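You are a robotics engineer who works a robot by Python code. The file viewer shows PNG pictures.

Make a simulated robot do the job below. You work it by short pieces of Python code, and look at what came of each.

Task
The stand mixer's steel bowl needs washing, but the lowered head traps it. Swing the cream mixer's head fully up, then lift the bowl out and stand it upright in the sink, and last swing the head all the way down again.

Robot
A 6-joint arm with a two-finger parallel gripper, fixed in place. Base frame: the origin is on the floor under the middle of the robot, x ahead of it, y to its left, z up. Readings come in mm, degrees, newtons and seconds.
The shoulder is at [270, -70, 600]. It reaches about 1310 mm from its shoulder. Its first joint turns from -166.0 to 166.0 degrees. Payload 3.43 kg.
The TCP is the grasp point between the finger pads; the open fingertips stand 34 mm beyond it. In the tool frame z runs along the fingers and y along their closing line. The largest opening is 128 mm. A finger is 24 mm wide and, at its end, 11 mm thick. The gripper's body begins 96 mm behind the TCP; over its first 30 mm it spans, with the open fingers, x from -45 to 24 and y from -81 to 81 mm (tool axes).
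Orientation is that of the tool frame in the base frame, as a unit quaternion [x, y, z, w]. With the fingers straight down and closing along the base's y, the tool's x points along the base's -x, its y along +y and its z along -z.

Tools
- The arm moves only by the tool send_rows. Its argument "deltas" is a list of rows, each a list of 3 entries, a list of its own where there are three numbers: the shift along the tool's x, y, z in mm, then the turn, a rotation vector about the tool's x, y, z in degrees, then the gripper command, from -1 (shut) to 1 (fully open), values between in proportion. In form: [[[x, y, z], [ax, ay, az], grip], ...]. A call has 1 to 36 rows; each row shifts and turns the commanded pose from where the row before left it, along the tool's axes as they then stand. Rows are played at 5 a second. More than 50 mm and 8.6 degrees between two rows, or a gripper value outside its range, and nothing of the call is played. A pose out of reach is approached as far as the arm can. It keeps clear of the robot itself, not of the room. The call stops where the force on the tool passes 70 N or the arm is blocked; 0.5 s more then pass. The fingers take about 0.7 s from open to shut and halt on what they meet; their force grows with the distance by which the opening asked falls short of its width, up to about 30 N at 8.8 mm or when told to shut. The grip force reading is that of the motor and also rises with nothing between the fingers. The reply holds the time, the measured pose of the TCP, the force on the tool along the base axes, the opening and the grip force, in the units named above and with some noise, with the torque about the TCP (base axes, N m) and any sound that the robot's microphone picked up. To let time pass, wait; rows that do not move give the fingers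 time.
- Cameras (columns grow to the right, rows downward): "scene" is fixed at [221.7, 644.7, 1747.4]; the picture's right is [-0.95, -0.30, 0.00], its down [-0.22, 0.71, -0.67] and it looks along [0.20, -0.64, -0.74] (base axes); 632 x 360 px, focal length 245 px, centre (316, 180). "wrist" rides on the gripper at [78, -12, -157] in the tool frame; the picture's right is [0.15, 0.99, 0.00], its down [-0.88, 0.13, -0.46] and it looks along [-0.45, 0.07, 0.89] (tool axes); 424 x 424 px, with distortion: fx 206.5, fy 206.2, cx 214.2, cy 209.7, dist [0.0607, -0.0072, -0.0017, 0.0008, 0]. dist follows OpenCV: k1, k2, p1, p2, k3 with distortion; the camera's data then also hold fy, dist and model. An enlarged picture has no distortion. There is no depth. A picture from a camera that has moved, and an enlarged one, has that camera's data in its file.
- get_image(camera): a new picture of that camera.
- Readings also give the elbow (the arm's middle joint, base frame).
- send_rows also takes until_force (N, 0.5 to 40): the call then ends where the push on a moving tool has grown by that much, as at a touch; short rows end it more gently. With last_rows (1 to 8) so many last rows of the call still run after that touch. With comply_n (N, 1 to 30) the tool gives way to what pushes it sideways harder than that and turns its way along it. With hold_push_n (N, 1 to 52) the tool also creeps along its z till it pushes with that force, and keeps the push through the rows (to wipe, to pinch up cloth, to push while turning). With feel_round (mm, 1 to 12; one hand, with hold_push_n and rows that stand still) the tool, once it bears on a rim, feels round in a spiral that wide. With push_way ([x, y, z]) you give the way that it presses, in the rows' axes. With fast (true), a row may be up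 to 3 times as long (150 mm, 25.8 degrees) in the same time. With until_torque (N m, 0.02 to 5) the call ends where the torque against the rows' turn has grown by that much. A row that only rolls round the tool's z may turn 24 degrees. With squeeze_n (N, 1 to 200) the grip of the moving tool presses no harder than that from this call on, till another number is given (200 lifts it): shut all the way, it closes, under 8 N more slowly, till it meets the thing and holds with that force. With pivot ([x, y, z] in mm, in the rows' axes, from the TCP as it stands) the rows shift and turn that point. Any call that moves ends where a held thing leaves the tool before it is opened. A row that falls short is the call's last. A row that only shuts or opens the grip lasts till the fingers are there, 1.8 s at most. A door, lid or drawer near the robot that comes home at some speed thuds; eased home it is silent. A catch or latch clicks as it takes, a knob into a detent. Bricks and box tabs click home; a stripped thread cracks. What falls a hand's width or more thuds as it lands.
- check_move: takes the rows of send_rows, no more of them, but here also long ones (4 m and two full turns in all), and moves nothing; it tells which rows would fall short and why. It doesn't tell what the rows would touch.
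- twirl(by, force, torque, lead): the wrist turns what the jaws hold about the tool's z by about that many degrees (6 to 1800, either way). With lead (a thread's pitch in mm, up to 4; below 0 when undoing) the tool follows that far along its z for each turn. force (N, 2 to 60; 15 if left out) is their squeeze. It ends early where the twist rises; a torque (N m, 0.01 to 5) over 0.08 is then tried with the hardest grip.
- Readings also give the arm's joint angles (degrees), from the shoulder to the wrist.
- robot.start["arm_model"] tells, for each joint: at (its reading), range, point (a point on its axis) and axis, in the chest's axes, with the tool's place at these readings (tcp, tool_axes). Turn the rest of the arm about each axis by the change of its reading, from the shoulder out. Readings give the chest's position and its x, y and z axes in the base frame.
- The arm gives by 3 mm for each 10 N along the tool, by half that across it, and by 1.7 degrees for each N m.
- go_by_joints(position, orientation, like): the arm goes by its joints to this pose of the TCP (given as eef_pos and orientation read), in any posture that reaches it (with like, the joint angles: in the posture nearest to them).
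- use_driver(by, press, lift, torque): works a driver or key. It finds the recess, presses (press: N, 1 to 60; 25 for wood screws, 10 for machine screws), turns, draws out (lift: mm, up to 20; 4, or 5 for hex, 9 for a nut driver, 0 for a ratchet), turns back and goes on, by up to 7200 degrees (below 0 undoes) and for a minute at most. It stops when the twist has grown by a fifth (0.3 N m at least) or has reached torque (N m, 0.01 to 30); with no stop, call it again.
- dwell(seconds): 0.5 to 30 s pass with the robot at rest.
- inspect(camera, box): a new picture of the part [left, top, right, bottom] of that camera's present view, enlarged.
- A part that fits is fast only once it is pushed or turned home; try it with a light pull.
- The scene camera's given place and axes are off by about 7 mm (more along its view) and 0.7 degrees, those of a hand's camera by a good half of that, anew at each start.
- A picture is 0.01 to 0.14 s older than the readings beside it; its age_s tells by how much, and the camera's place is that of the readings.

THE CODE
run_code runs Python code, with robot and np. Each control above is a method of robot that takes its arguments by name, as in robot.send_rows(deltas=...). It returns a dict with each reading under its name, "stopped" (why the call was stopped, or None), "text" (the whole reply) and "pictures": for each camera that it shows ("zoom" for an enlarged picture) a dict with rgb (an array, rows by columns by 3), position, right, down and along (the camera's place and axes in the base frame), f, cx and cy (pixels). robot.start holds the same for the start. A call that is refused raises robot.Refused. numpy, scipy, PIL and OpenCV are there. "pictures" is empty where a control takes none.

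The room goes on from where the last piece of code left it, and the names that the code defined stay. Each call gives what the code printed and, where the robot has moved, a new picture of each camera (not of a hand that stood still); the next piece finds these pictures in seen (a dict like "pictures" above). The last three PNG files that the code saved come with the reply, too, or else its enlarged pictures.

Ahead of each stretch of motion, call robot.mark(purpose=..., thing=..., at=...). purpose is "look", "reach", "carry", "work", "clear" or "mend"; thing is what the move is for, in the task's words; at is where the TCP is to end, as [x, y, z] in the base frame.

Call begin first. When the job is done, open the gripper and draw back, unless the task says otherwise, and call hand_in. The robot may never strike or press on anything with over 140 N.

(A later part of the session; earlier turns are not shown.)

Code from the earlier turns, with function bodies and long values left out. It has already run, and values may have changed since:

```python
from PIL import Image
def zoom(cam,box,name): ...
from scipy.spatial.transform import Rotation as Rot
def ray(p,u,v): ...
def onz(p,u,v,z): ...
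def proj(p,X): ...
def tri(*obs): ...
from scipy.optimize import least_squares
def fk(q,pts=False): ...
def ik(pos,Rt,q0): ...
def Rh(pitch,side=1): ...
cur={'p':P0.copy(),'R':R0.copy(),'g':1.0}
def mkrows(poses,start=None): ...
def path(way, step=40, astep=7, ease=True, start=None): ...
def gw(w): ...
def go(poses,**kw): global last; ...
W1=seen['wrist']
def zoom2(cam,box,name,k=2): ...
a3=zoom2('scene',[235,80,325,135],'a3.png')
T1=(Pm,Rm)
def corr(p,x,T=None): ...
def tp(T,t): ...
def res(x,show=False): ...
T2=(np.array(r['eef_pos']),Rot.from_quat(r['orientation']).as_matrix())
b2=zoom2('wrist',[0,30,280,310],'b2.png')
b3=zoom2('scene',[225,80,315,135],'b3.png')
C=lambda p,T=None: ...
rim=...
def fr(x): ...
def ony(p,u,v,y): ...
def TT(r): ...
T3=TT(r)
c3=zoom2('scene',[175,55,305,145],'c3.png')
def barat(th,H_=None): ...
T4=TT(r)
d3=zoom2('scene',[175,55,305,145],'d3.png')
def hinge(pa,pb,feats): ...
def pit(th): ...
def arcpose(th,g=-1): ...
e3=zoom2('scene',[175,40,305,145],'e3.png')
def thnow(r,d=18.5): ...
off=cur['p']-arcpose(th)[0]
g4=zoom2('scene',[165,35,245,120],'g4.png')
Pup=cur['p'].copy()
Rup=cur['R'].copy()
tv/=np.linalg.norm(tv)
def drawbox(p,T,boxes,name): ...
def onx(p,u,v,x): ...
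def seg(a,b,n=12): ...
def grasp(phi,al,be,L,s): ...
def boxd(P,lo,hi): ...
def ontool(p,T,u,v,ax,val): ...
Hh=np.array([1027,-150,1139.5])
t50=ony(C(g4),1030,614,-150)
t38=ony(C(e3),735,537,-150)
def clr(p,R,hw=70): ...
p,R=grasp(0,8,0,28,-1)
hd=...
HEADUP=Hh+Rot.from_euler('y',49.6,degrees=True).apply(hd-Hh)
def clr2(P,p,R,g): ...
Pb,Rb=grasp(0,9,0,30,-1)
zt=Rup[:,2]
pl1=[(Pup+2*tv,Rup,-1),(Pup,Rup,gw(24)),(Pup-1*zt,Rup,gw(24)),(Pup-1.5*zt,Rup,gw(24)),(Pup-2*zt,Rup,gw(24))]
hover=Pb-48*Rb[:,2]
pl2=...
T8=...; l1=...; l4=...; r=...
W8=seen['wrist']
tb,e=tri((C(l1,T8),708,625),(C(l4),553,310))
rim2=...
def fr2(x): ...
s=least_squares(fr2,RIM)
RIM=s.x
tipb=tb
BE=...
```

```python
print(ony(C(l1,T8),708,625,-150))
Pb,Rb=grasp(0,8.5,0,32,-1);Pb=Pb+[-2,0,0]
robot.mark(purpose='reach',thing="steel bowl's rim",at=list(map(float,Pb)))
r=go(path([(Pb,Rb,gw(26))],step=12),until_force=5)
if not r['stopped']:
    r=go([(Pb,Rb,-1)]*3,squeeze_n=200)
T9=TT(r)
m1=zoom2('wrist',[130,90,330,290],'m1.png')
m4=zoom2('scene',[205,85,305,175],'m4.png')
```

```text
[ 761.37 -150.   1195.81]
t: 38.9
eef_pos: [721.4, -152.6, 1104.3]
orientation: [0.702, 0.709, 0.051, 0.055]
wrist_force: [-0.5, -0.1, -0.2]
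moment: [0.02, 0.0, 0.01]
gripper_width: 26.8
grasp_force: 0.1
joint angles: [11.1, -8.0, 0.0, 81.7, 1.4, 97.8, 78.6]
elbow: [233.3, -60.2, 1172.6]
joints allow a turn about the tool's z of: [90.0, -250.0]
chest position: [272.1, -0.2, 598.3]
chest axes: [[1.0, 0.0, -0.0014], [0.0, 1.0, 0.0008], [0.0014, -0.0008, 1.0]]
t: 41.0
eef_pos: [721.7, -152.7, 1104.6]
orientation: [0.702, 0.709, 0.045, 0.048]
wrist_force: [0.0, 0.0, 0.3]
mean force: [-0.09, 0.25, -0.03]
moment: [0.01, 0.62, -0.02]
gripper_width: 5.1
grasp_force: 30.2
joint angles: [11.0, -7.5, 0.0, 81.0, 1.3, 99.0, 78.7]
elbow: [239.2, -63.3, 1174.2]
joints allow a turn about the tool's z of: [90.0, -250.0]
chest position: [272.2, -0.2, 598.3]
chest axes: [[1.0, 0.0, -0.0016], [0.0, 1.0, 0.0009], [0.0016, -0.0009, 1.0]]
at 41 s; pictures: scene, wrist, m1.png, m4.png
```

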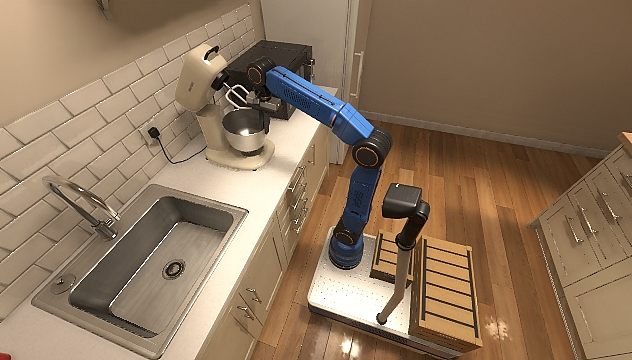

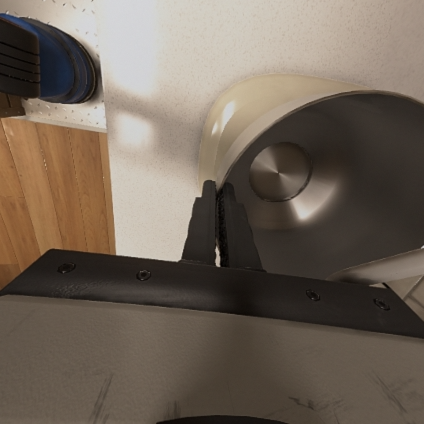

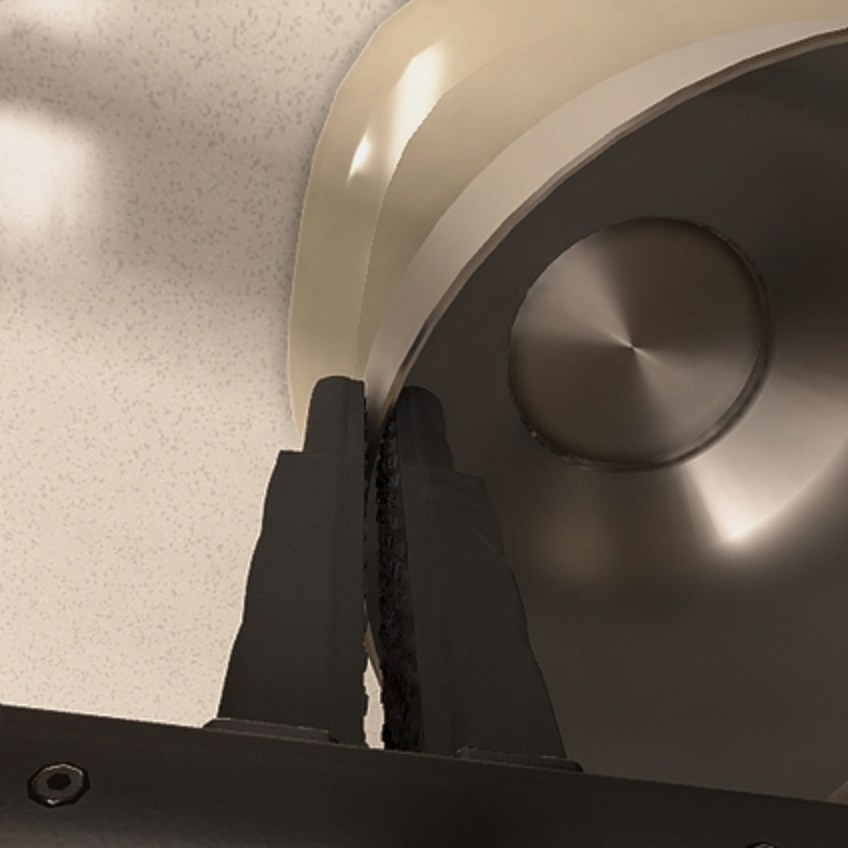

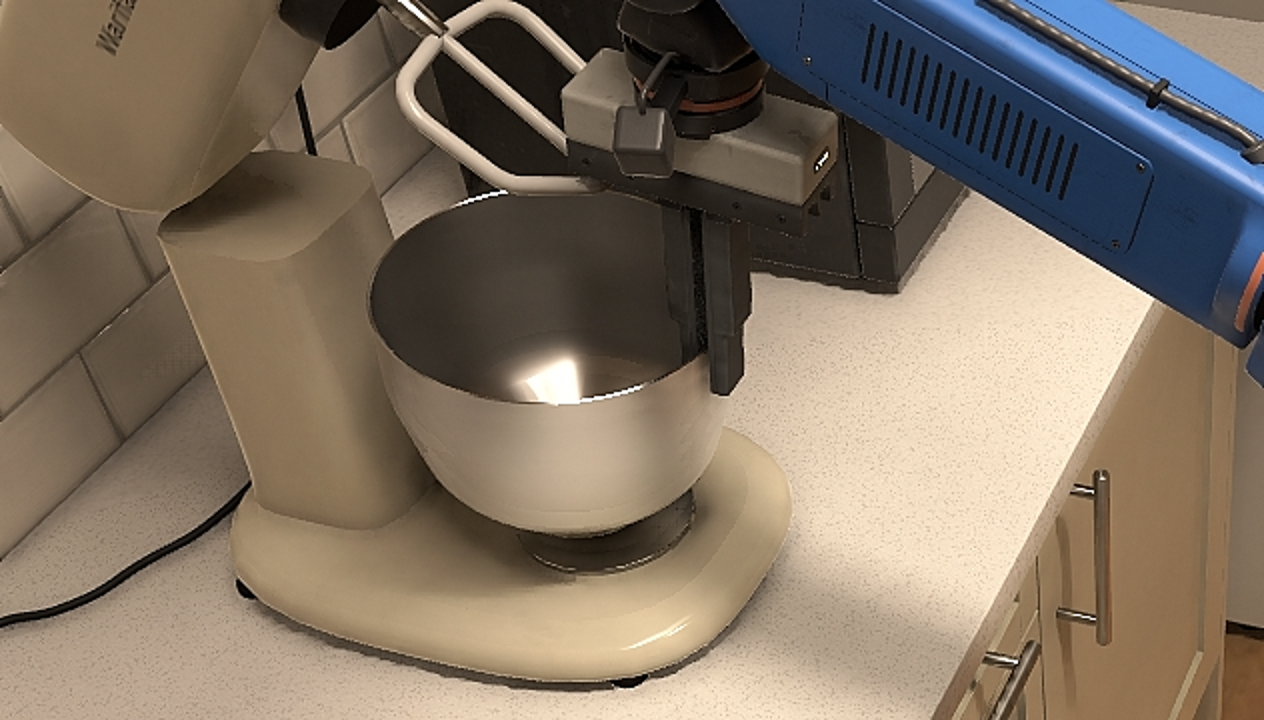

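```python
def fitbowl(obs,x0,bottom=None):
    def f(x):
        n=Rot.from_euler('xy',x[3:5],degrees=True).apply([0,0,1.]);o_=[]
        for p,u,v in obs:
            o,d=ray(p,u,v);X=o+d*((x[:3]-o)@n)/(d@n);o_.append(np.linalg.norm(X-x[:3])-RIM[3])
        if bottom:
            o,d=ray(*bottom);o_+=list(np.cross(d,x[:3]-137.3*n-o))
        return o_
    s=least_squares(f,x0);print('bowl',s.x,np.abs(s.fun).max());return s.x
bx=fitbowl([(C(m4),u,v) for u,v in [(368,300),(390,350),(460,392),(550,403),(640,387),(400,235),(470,198)]]+[(C(m1,T9),u,v) for u,v in [(422,338),(520,208),(680,95),(840,32)]],[819,-150,1110,0,-5],(C(m1,T9),632,346))
robot.mark(purpose='carry',thing="steel bowl",at=[712,-150,1135])
Rl=Rh(85.5)
r=go(path([(Pb+[-2,0,12],Rh(82),-1),(np.array([712,-149,1135.]),Rl,-1)],step=8),until_force=22)
T10=TT(r)
n1=zoom2('wrist',[130,60,424,354],'n1.png')
n4=zoom2('scene',[205,85,305,175],'n4.png')
```

```text
bowl [ 817.3  -150.95 1113.08   -0.89   -6.25] 2.5288306700612964
t: 43.7
eef_pos: [711.3, -151.9, 1134.3]
orientation: [0.702, 0.711, 0.028, 0.032]
wrist_force: [-0.3, 0.7, -5.6]
moment: [0.04, 0.57, 0.01]
gripper_width: 5.1
grasp_force: 29.6
joint angles: [10.6, -6.0, 0.0, 75.4, 0.5, 105.7, 78.8]
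elbow: [254.0, -66.6, 1172.7]
joints allow a turn about the tool's z of: [90.0, -250.0]
chest position: [272.2, -0.2, 598.3]
chest axes: [[1.0, 0.0, -0.0016], [0.0, 1.0, 0.0009], [0.0016, -0.0009, 1.0]]
at 44 s; pictures: scene, wrist, n1.png, n4.png
```

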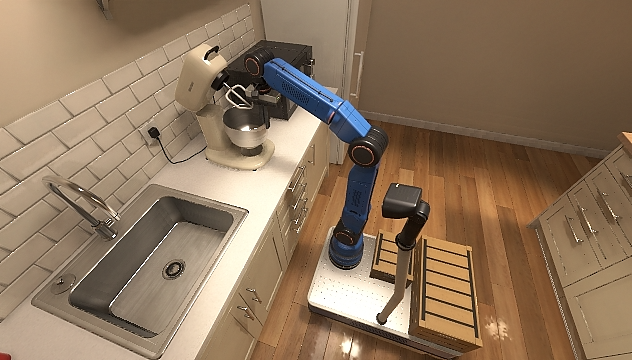

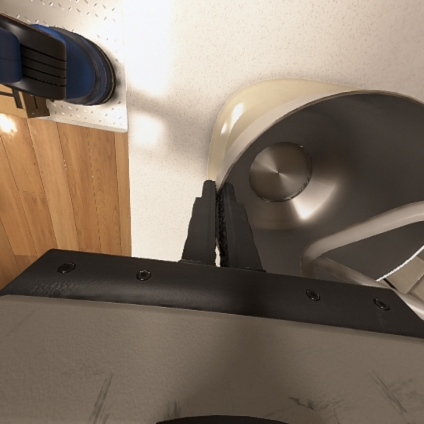

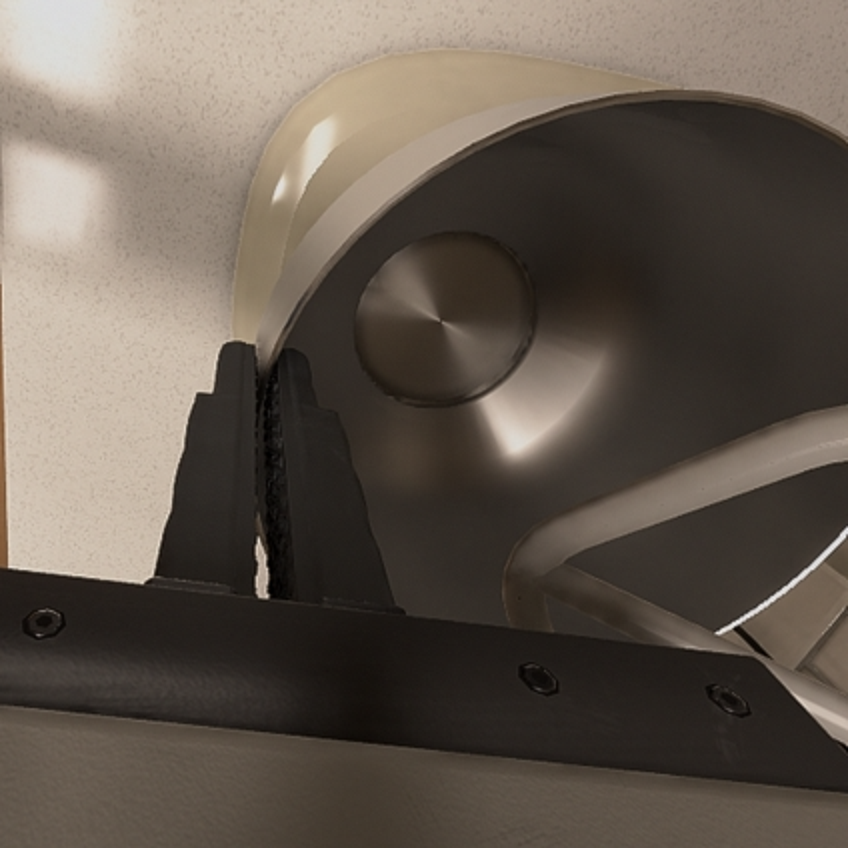

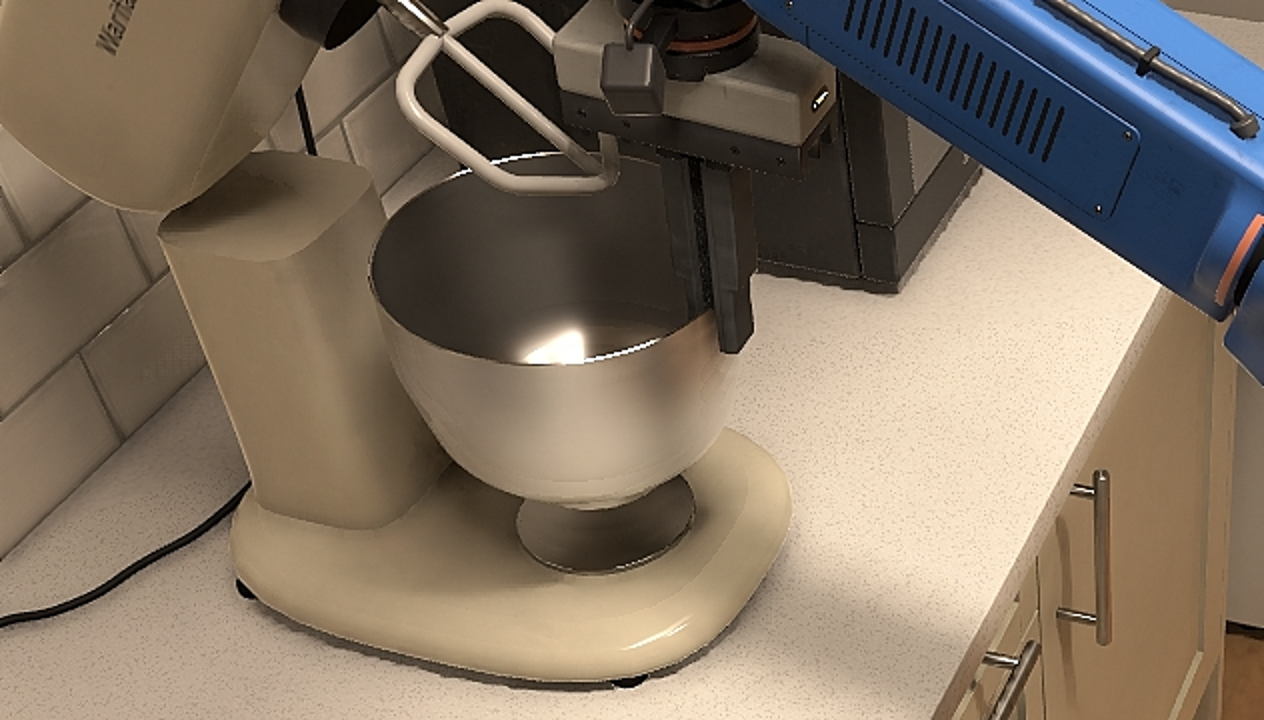

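```python
bx=fitbowl([(C(n4),u,v) for u,v in [(370,268),(392,316),(460,354),(550,364),(640,347),(400,207),(480,163),(690,322)]]+[(C(n1,T10),u,v) for u,v in [(310,298),(400,197),(540,120),(680,95),(800,125),(845,533),(725,630)]],[810,-150,1140,0,-3],(C(n1,T10),440,322))
cb=T10[1].T@(bx[:3]-T10[0]);nb=T10[1].T@Rot.from_euler('xy',bx[3:5],degrees=True).apply([0,0,1.]);print(cb,nb)
Rlev=Rh(85.5-bx[4])
def bowlpose(c,yaw):
    R=Rot.from_euler('z',yaw,degrees=True).as_matrix()@Rlev;return (np.array(c,float)-R@cb,R,-1)
way=[bowlpose([806,-60,1140],3),bowlpose([815,60,1135],15),bowlpose([842,230,1105],36),bowlpose([858,316,1058],45),bowlpose([860,325,1000],45),bowlpose([860,325,930],45)]
pl=path(way,step=26,astep=5)
q=r['joint angles']
for w in pl:
    q,e=ik(w[0],w[1],q);c=w[0]+w[1]@cb
    print(c,q,round(np.hypot(c[0]-950,c[1]-427)-112))
ck=robot.check_move(deltas=mkrows(pl))['text'];print(ck)
if 'every row' in ck:
    robot.mark(purpose='carry',thing="steel bowl into the sink",at=list(map(float,way[-1][0])))
    r=go(pl);T11=TT(r)
    o1=zoom2('wrist',[0,0,424,424],'o1.png')
    o4=zoom2('scene',[100,170,280,310],'o4.png')
```

```text
bowl [ 808.59 -152.08 1137.9    -1.08   -3.73] 2.8779088864858977
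[-1.42 97.23  4.67] [ 0.01  0.02 -1.  ]
[ 808.32 -139.5  1138.87] [  9.3   -5.8    0.    75.27   0.7  106.54  80.56] 472
[ 807.01 -117.66 1140.26] [  6.52  -5.67   0.    74.73   0.41 107.82  82.52] 451
[ 806.25  -90.39 1140.99] [  3.05  -5.33   0.    74.02   0.16 109.29  85.01] 425
[ 806.01  -63.13 1140.21] [ -0.38  -4.85   0.    73.39   0.04 110.57  87.49] 399
[ 806.63  -32.53 1139.65] [ -3.75  -4.63   0.    73.21   0.03 110.65  88.03] 369
[ 808.81   -1.44 1138.55] [ -7.06  -4.17   0.    72.89   0.02 110.51  88.25] 339
[ 811.85   29.43 1136.93] [-10.24  -3.47   0.    72.39   0.02 110.31  88.34] 309
[ 814.98   59.83 1135.01] [-13.23  -2.62   0.    71.77   0.02 110.09  88.25] 279
[ 818.47   90.87 1132.34] [-16.03  -1.6    0.    71.03   0.04 109.79  87.36] 249
[ 823.21  121.73 1128.39] [-18.62  -0.35   0.    70.2    0.05 109.38  86.27] 219
[ 828.62  152.15 1123.29] [-20.99   1.05   0.    69.31   0.07 108.88  84.94] 188
[ 834.13  181.92 1117.19] [-23.14   2.53   0.    68.4    0.09 108.3   83.4 ] 159
[ 839.14  210.78 1110.22] [-25.09   4.04   0.    67.53   0.12 107.67  81.66] 131
[ 843.64  238.37 1102.39] [-26.89   5.52   0.    66.74   0.14 106.98  80.13] 105
[ 849.94  267.26 1091.82] [-28.75   7.22   0.    65.97   0.15 106.05  79.45] 76
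[ 855.7   294.42 1078.22] [-30.37   8.77   0.    65.71   0.16 104.77  78.53] 51
[ 858.18  313.47 1061.99] [-31.4    9.55   0.    66.72   0.18 102.98  77.01] 34
[ 859.04  320.56 1040.82] [-31.84   9.32   0.    69.62   0.18 100.31  76.86] 28
[ 859.88  324.44 1013.35] [-32.1    8.84   0.    73.56   0.17  96.85  77.12] 25
[860.   325.   987.01] [-32.14   8.32   0.    77.36   0.17  93.57  77.15] 24
[860.   325.   961.17] [-32.14   7.93   0.    80.9    0.17  90.42  77.14] 24
[860.   325.   940.41] [-32.14   7.74   0.    83.59   0.17  87.93  77.13] 24
[860. 325. 930.] [-32.14   7.68   0.    84.88   0.17  86.69  77.13] 24
every row is in reach
t: 49.5
eef_pos: [787.6, 253.4, 931.8]
orientation: [0.379, 0.925, 0.006, 0.007]
wrist_force: [-0.8, 0.5, -5.6]
moment: [-0.37, 0.4, 0.0]
gripper_width: 5.1
grasp_force: 29.9
joint angles: [-32.3, 7.2, 0.0, 85.4, -0.4, 86.4, 76.9]
elbow: [366.6, -7.6, 1161.1]
joints allow a turn about the tool's z of: [90.0, -240.0]
chest position: [272.4, 0.4, 598.2]
chest axes: [[1.0, 0.0, -0.0018], [0.0, 1.0, -0.0002], [0.0018, 0.0002, 1.0]]
at 50 s; pictures: scene, wrist, o1.png, o4.png
```

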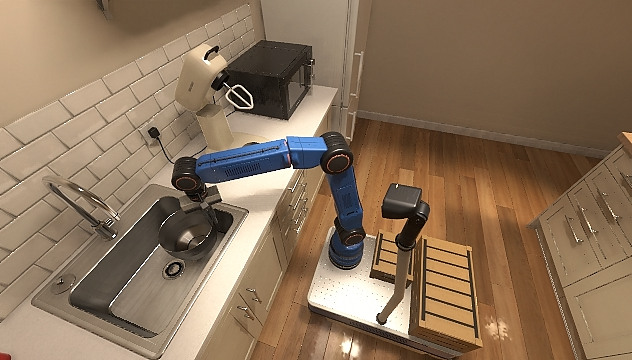

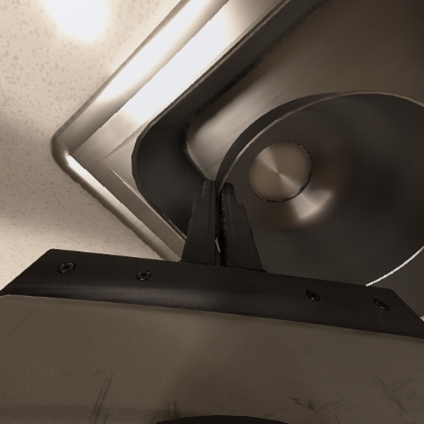

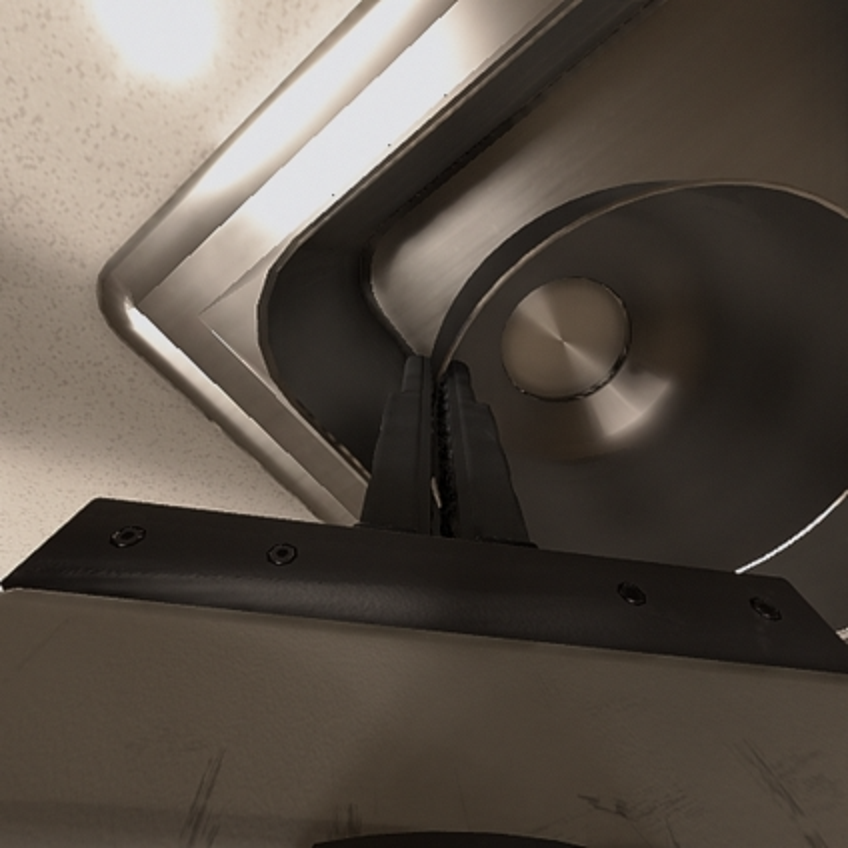

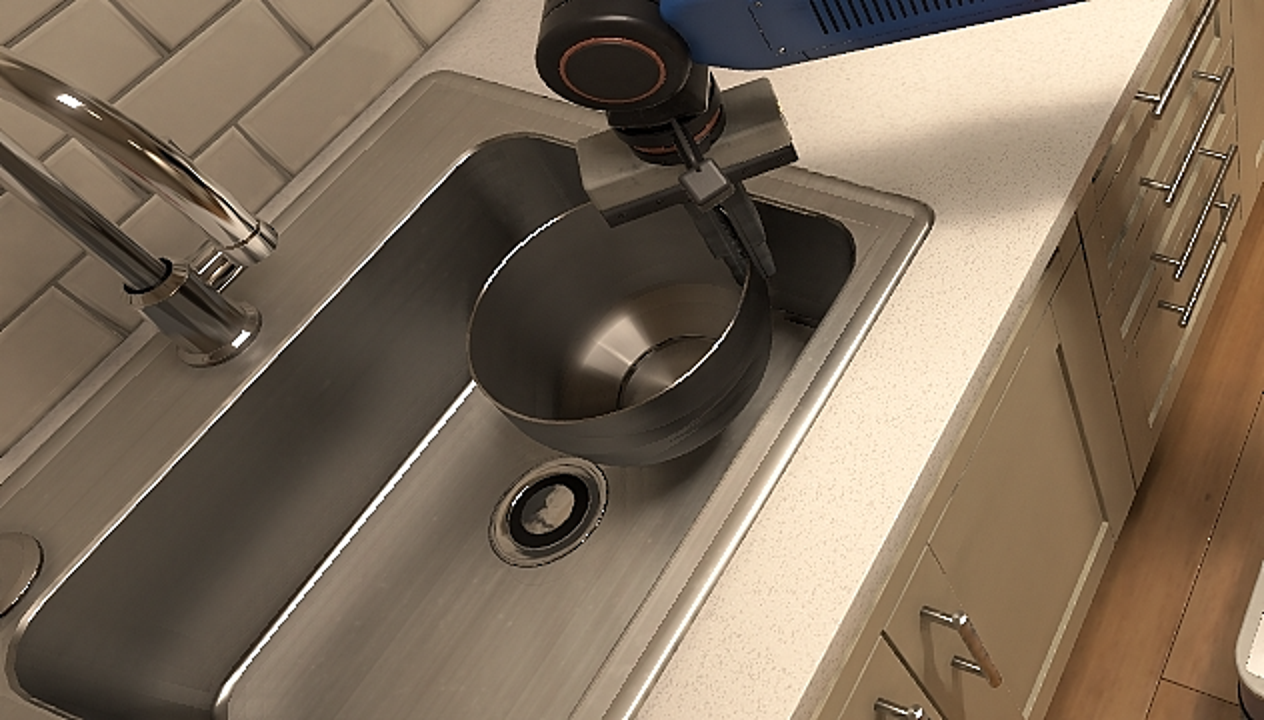

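```python
bx=fitbowl([(C(o4),u,v) for u,v in [(470,340),(490,397),(560,423),(640,403),(700,362),(740,305),(495,275),(560,215)]]+[(C(o1,T11),u,v) for u,v in [(470,322),(540,248),(630,200),(730,183),(830,208),(845,495),(745,570)]],[860,325,930,0,0],(C(o1,T11),563,342))
p0=cur['p'].copy();R_=cur['R']
robot.mark(purpose='carry',thing="steel bowl, set down in the sink",at=list(map(float,p0-[0,0,48])))
dz=np.cumsum([5]*6+[2.5]*24)
r=go([(p0-[0,0,d],R_,-1) for d in dz],until_force=4)
T12=TT(r)
o5=zoom2('scene',[100,170,280,310],'o5.png')
```

```text
bowl [857.67 321.7  927.6   -0.77  -0.68] 2.0431515791501482
t: 52.5
eef_pos: [788.7, 253.6, 892.8]
orientation: [0.379, 0.925, 0.008, 0.008]
wrist_force: [-0.7, -0.4, -4.1]
moment: [-0.26, 0.39, 0.01]
gripper_width: 5.0
grasp_force: 30.1
joint angles: [-32.1, 7.1, 0.0, 90.0, -0.3, 81.7, 76.8]
elbow: [367.1, -8.5, 1163.0]
joints allow a turn about the tool's z of: [90.0, -240.0]
chest position: [272.4, 0.4, 598.2]
chest axes: [[1.0, 0.0, -0.0018], [0.0, 1.0, -0.0002], [0.0018, 0.0002, 1.0]]
stopped in row 12: the force on the tool changed by as much as was asked; the commanded pose now lies on the row's line, as far along as the tool got
STOPPED stopped in row 12: the force on the tool changed by as much as was asked; the commanded pose now lies on the row's line, as far along as the tool got
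at 53 s; pictures: scene, wrist, o5.png
```

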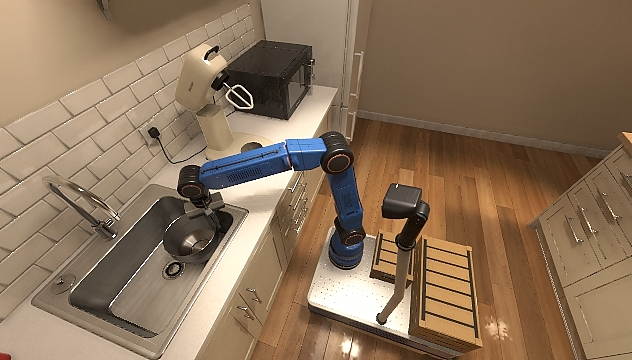

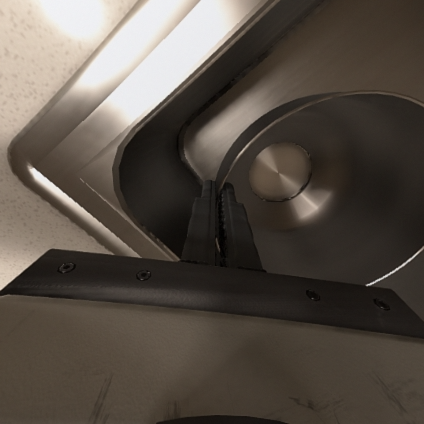

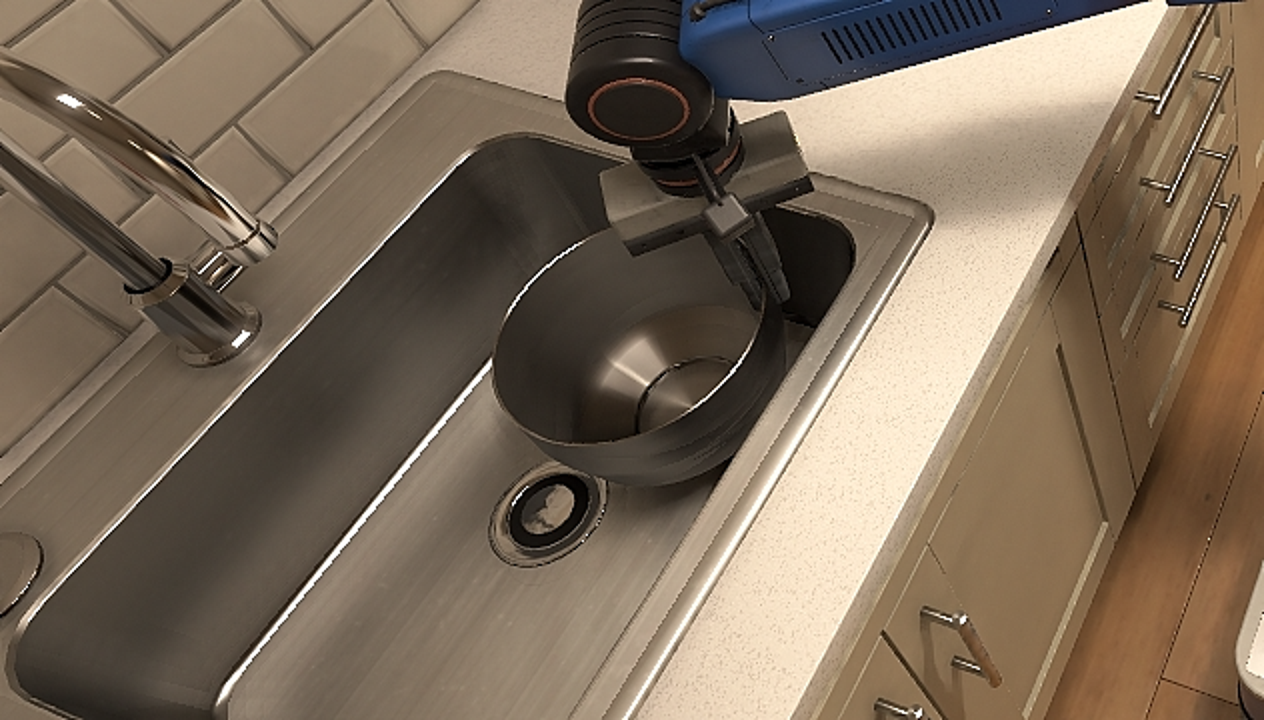

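```python
p0=cur['p'].copy()-[0,0,1.2];R_=cur['R']
Z=lambda a:Rot.from_euler('z',a,degrees=True).as_matrix()
pl1=[(p0,R_,-1),(p0,R_,gw(28)),(p0,R_,gw(28))]
pre=Pup-32*zt
pl2=path([(p0+[-2,-2,60],R_,gw(28)),([745,170,1110],Z(34)@Rh(72),gw(28)),([728,10,1320],Z(15)@Rh(46),gw(28)),([775,-128,1438],Z(2)@Rh(32),gw(24)),(pre,Rup,gw(24))],step=38,start=pl1[-1])
q=r['joint angles']
for w in pl2:
    q,e=ik(w[0],w[1],q);print(w[0],q,round(clr2(BE,*w)-5),round(clr2(HEADUP,*w)))
ck=robot.check_move(deltas=mkrows(pl1+pl2))['text'];print(ck)
if 'every row' in ck:
    robot.mark(purpose='clear',thing="steel bowl",at=list(map(float,p0+[0,0,60])))
    r=go(pl1)
    if r['gripper_width']>22 and not r['stopped']:
        robot.mark(purpose='reach',thing="mixer head's handle",at=list(map(float,pre)))
        r=go(pl2);T13=TT(r)
        p1=zoom2('wrist',[160,100,290,230],'p1.png')
        p3=zoom2('scene',[165,30,305,175],'p3.png')
        p4=zoom2('scene',[100,170,280,310],'p4.png')
```

```text
[788.54 253.44 906.82] [-32.08   7.04   0.    88.79  -0.21  82.9   76.66] 266 288
[787.48 252.4  936.56] [-32.05   6.95   0.    85.41  -0.21  86.36  76.62] 264 278
[784.5  248.75 971.35] [-31.79   5.92   0.    82.63   0.07  88.24  77.67] 257 264
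[ 776.61  237.   1004.5 ] [-31.03   3.55   0.    81.67   0.53  88.2   79.22] 242 247
[ 765.89  219.17 1036.53] [-29.84   0.8    0.    81.24   1.01  88.04  80.38] 225 233
[ 755.06  198.25 1067.79] [-28.26  -1.92   0.    80.76   1.59  87.89  81.18] 209 226
[ 746.84  177.22 1098.62] [-26.37  -4.18   0.    79.77   2.29  87.82  81.74] 196 215
[ 742.62  157.9  1129.37] [-24.66  -5.88   0.    78.2    2.34  87.54  82.55] 190 205
[ 739.03  137.67 1160.18] [-22.9   -7.38   0.    76.44   2.06  87.12  83.36] 190 192
[ 735.76  116.33 1190.81] [-20.84  -8.67   0.    74.48   1.97  86.69  83.92] 184 176
[ 732.93   94.04 1221.  ] [-18.43  -9.72   0.    72.36   2.15  86.21  84.22] 182 168
[ 730.64   70.93 1250.49] [-15.65 -10.53   0.    70.12   2.64  85.64  84.28] 170 157
[ 729.     47.15 1279.01] [-12.46 -11.1    0.    67.81   3.52  84.94  84.1 ] 150 151
[ 728.12   22.85 1306.32] [ -8.86 -11.45   0.    65.5    4.83  84.08  83.72] 136 141
[ 728.51   -2.47 1333.06] [ -5.06 -11.27   0.    62.64   6.13  83.68  83.07] 124 112
[ 732.69  -31.75 1363.37] [-0.53 -9.91  0.   57.93  7.75 84.43 81.81] 118 87
[ 740.64  -62.7  1393.71] [ 4.38 -7.71  0.   52.26  9.85 85.38 80.58] 120 78
[ 751.83  -92.13 1419.24] [ 8.74 -5.25  0.   46.91 11.71 85.72 79.92] 130 83
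[ 765.72 -116.87 1435.12] [11.78 -3.51  0.   43.97 12.66 84.26 79.97] 138 80
[ 784.49 -134.18 1437.93] [13.06 -2.66  0.   44.1  12.38 81.09 80.45] 131 67
[ 814.15 -144.15 1436.05] [12.84 -0.48  0.   42.8  11.24 79.04 81.36] 114 46
[ 830.79 -148.08 1433.41] [12.5   0.59  0.   42.43 10.47 77.74 81.94] 105 33
every row is in reach
t: 53.4
eef_pos: [788.2, 253.9, 893.1]
orientation: [0.379, 0.926, 0.006, 0.006]
wrist_force: [0.2, -0.4, -0.6]
mean force: [-0.48, -0.18, 0.12]
moment: [-0.01, 0.0, 0.02]
gripper_width: 27.8
grasp_force: 0.0
joint angles: [-32.2, 7.2, 0.0, 90.1, -0.2, 81.6, 76.8]
elbow: [368.3, -6.5, 1160.7]
joints allow a turn about the tool's z of: [90.0, -240.0]
chest position: [272.3, 0.4, 598.3]
chest axes: [[1.0, 0.0, -0.0016], [0.0, 1.0, -0.0001], [0.0016, 0.0001, 1.0]]
t: 58.9
eef_pos: [835.6, -144.8, 1433.3]
orientation: [0.616, 0.61, 0.351, 0.355]
wrist_force: [0.3, -0.9, 0.1]
moment: [0.02, 0.0, 0.01]
gripper_width: 25.1
grasp_force: 0.0
joint angles: [11.7, 1.5, 0.0, 40.6, 9.9, 78.7, 82.3]
elbow: [329.2, -82.0, 1170.5]
joints allow a turn about the tool's z of: [90.0, -250.0]
chest position: [272.2, -0.2, 598.3]
chest axes: [[1.0, 0.0, -0.0014], [0.0, 1.0, 0.0008], [0.0014, -0.0008, 1.0]]
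at 59 s; pictures: scene, wrist, p1.png, p3.png, p4.png
```

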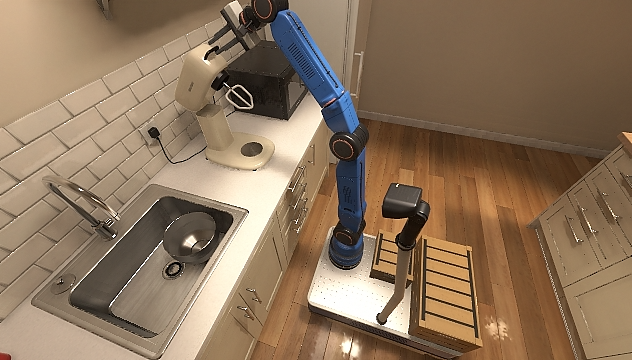

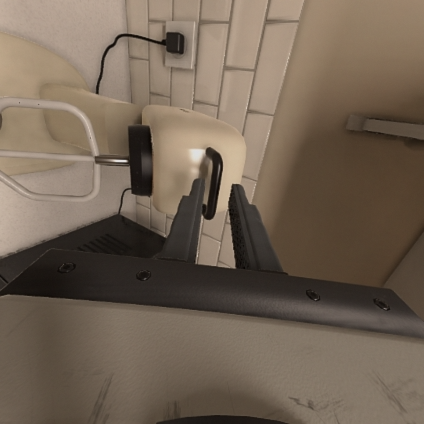

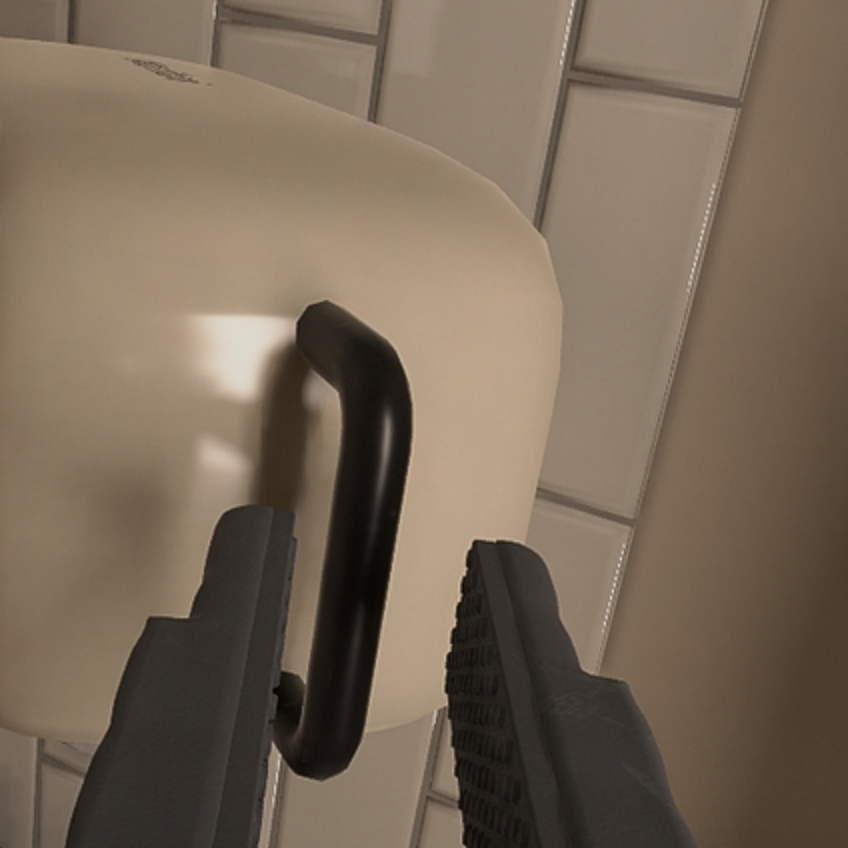

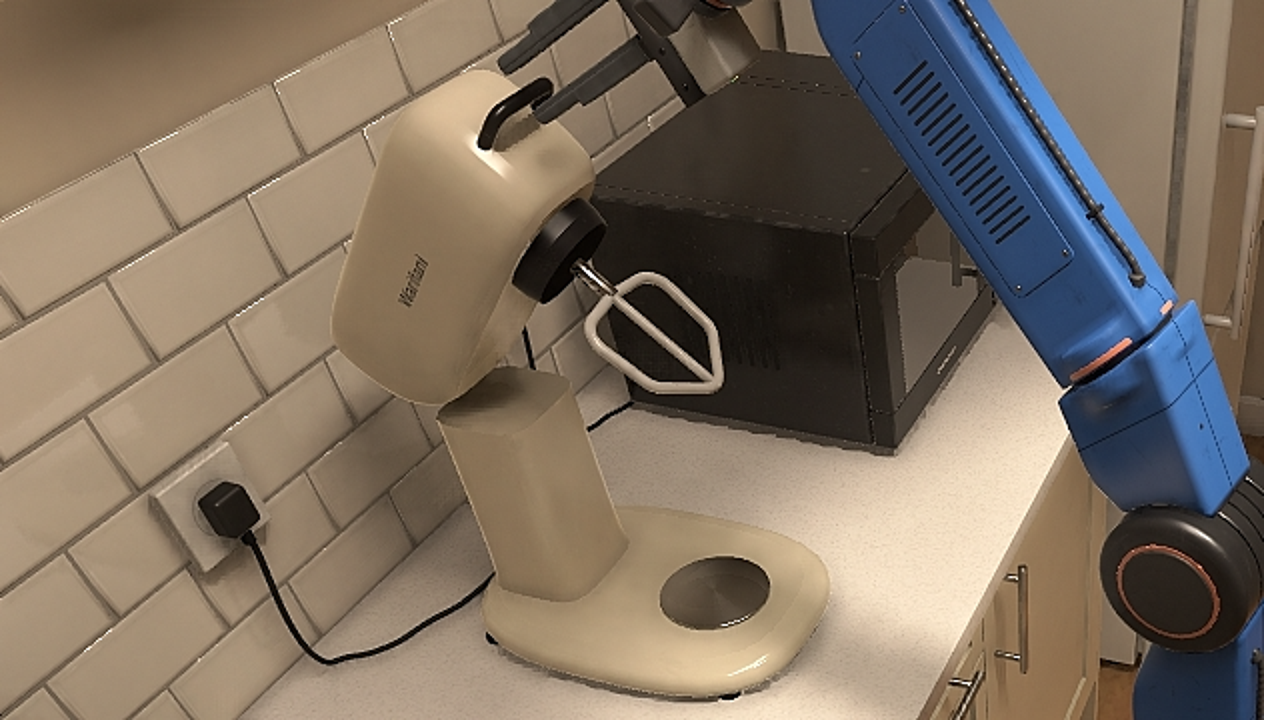

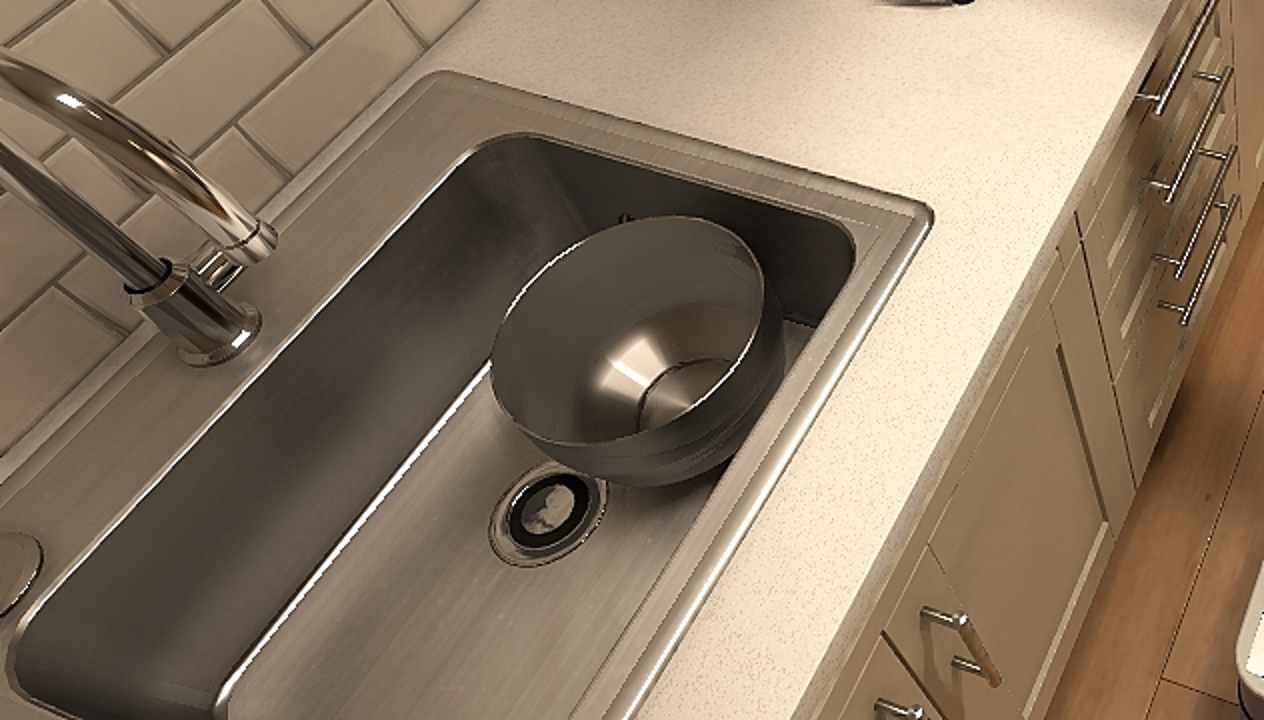

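```python
cur.update(p=T13[0].copy(),R=T13[1].copy())
robot.mark(purpose='reach',thing="mixer head's handle",at=list(map(float,Pup)))
r=go(path([(Pup,Rup,gw(24))],step=10),until_force=6)
if not r['stopped']:
    r=go([(Pup,Rup,-1)]*2,squeeze_n=18)
    th=thnow(r)
    o50=Pup-arcpose(49.9)[0];o0=T3[0]-arcpose(0)[0];print(o50,o0)
    def dn(t):
        p,R,g=arcpose(t);o=np.array([np.interp(t,[0,38.4,49.9],[o0[k],off[k],o50[k]]) for k in range(3)]);return (p+o,R,g)
    if 9<r['gripper_width']<13 and np.linalg.norm(r['wrist_force'])<10:
        robot.mark(purpose='work',thing="mixer head, swing down",at=list(map(float,dn(0)[0])))
        w=np.r_[.4,.8,1.3,np.full(23,1.8),1.3,.9,.6];ts=49.9-np.cumsum(w)/w.sum()*(49.9-3)
        r=go([dn(t) for t in ts]);thnow(r,17.3)
        q3=zoom2('scene',[175,55,305,145],'q3.png')
```

```text
t: 60.7
eef_pos: [858.1, -148.8, 1419.7]
orientation: [0.619, 0.608, 0.349, 0.355]
wrist_force: [0.3, -0.4, 0.2]
moment: [0.0, 0.03, 0.03]
gripper_width: 25.1
grasp_force: 0.0
joint angles: [11.5, 1.8, 0.0, 43.1, 9.3, 75.9, 82.4]
elbow: [328.4, -81.5, 1173.2]
joints allow a turn about the tool's z of: [90.0, -250.0]
chest position: [272.2, -0.2, 598.3]
chest axes: [[1.0, 0.0, -0.0015], [0.0, 1.0, 0.0009], [0.0015, -0.0009, 1.0]]
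t: 61.8
eef_pos: [855.5, -149.5, 1417.9]
orientation: [0.62, 0.607, 0.35, 0.354]
wrist_force: [-1.5, 1.4, 0.3]
mean force: [-0.27, 0.62, 0.0]
moment: [-0.04, -0.04, 0.01]
gripper_width: 10.6
grasp_force: 16.4
joint angles: [11.4, 1.8, 0.0, 43.1, 9.3, 76.1, 82.6]
elbow: [331.4, -81.5, 1171.7]
joints allow a turn about the tool's z of: [90.0, -250.0]
chest position: [272.2, -0.1, 598.3]
chest axes: [[1.0, 0.0001, -0.0014], [0.0, 1.0, 0.0007], [0.0014, -0.0007, 1.0]]
theta 49.4 radius 308.5 (306.3) Ft -0.2 Fr 0.1
[0.06 1.1  0.05] [-0.06  1.2  -0.05]
t: 67.9
eef_pos: [707.8, -148.4, 1217.2]
orientation: [0.55, 0.549, 0.442, 0.448]
wrist_force: [-2.0, -0.9, -0.2]
moment: [-0.15, -0.09, -0.12]
gripper_width: 10.6
grasp_force: 16.6
joint angles: [22.0, -31.2, 0.0, 107.6, 41.0, 33.4, 48.9]
elbow: [32.0, 28.0, 1112.5]
joints allow a turn about the tool's z of: [120.0, -220.0]
chest position: [271.8, -0.1, 598.5]
chest axes: [[1.0, 0.0, -0.0008], [0.0, 1.0, 0.0007], [0.0008, -0.0007, 1.0]]
theta 2.9 radius 308.9 (306.3) Ft -0.7 Fr 1.9
at 68 s; pictures: scene, wrist, q3.png
```

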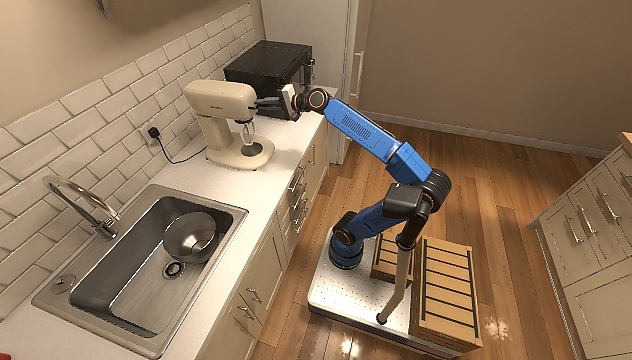

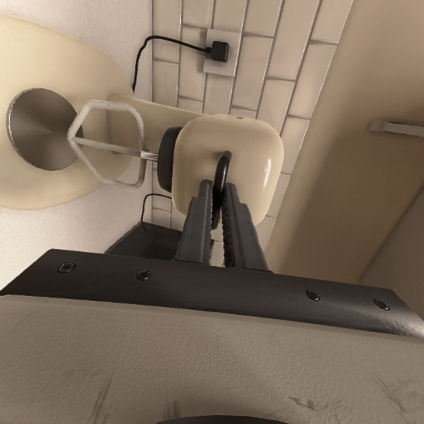

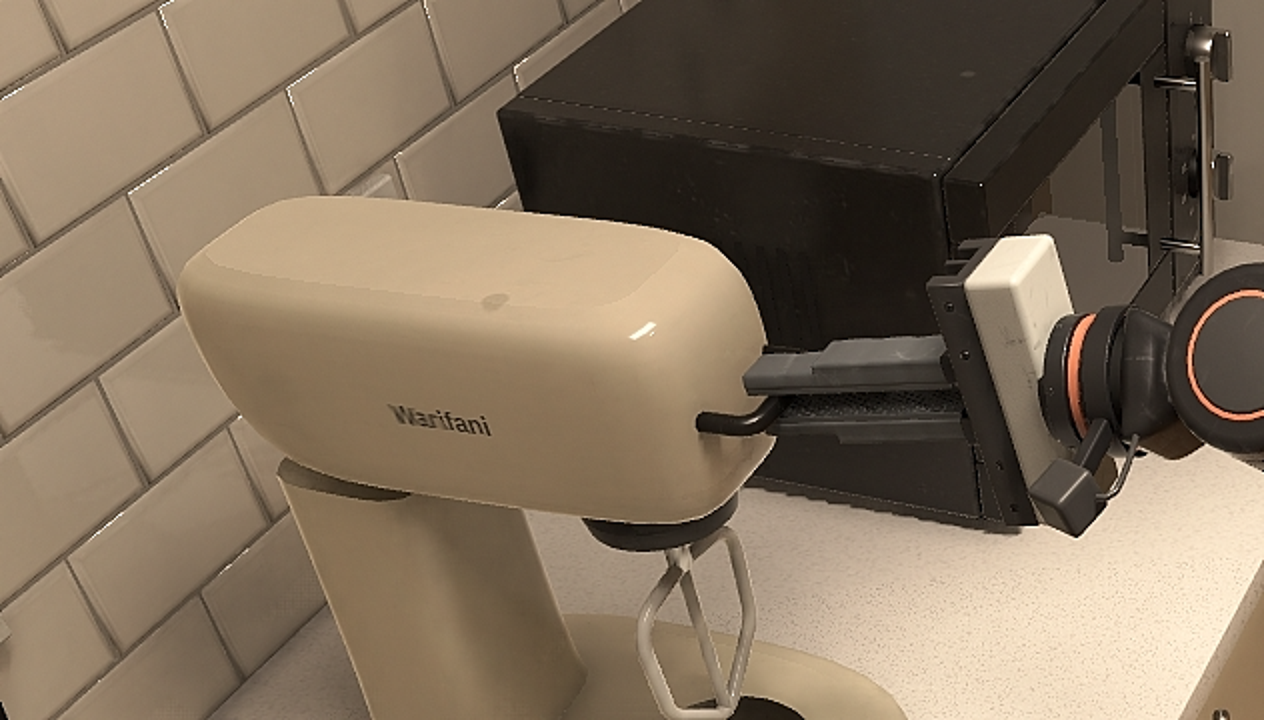

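```python
r=go([dn(t) for t in 3-np.cumsum([.55]*4+[.3]*11)],until_force=11);thnow(r,17)
q4=zoom2('scene',[175,55,305,145],'q4.png')
Image.fromarray(np.clip(np.abs(q4['rgb'].astype(int)-c3['rgb'])*3,0,255).astype('uint8')).save('diff.png')
```

```text
t: 70.6
eef_pos: [705.0, -149.2, 1202.1]
orientation: [0.541, 0.542, 0.452, 0.457]
wrist_force: [0.4, -0.5, 0.7]
moment: [-0.03, 0.01, 0.02]
gripper_width: 10.6
grasp_force: 16.6
joint angles: [22.6, -32.4, 0.0, 111.1, 47.2, 30.7, 42.7]
elbow: [23.9, 32.8, 1107.5]
joints allow a turn about the tool's z of: [130.0, -210.0]
chest position: [271.9, 0.0, 598.4]
chest axes: [[1.0, 0.0, -0.0009], [0.0, 1.0, 0.0005], [0.0009, -0.0005, 1.0]]
heard: click
stopped in row 11: the force on the tool changed by as much as was asked; the commanded pose now lies on the row's line, as far along as the tool got
STOPPED stopped in row 11: the force on the tool changed by as much as was asked; the commanded pose now lies on the row's line, as far along as the tool got
theta 0.1 radius 308.8 (306.3) Ft 0.8 Fr -0.3
at 71 s; pictures: scene, wrist, q4.png, diff.png
```

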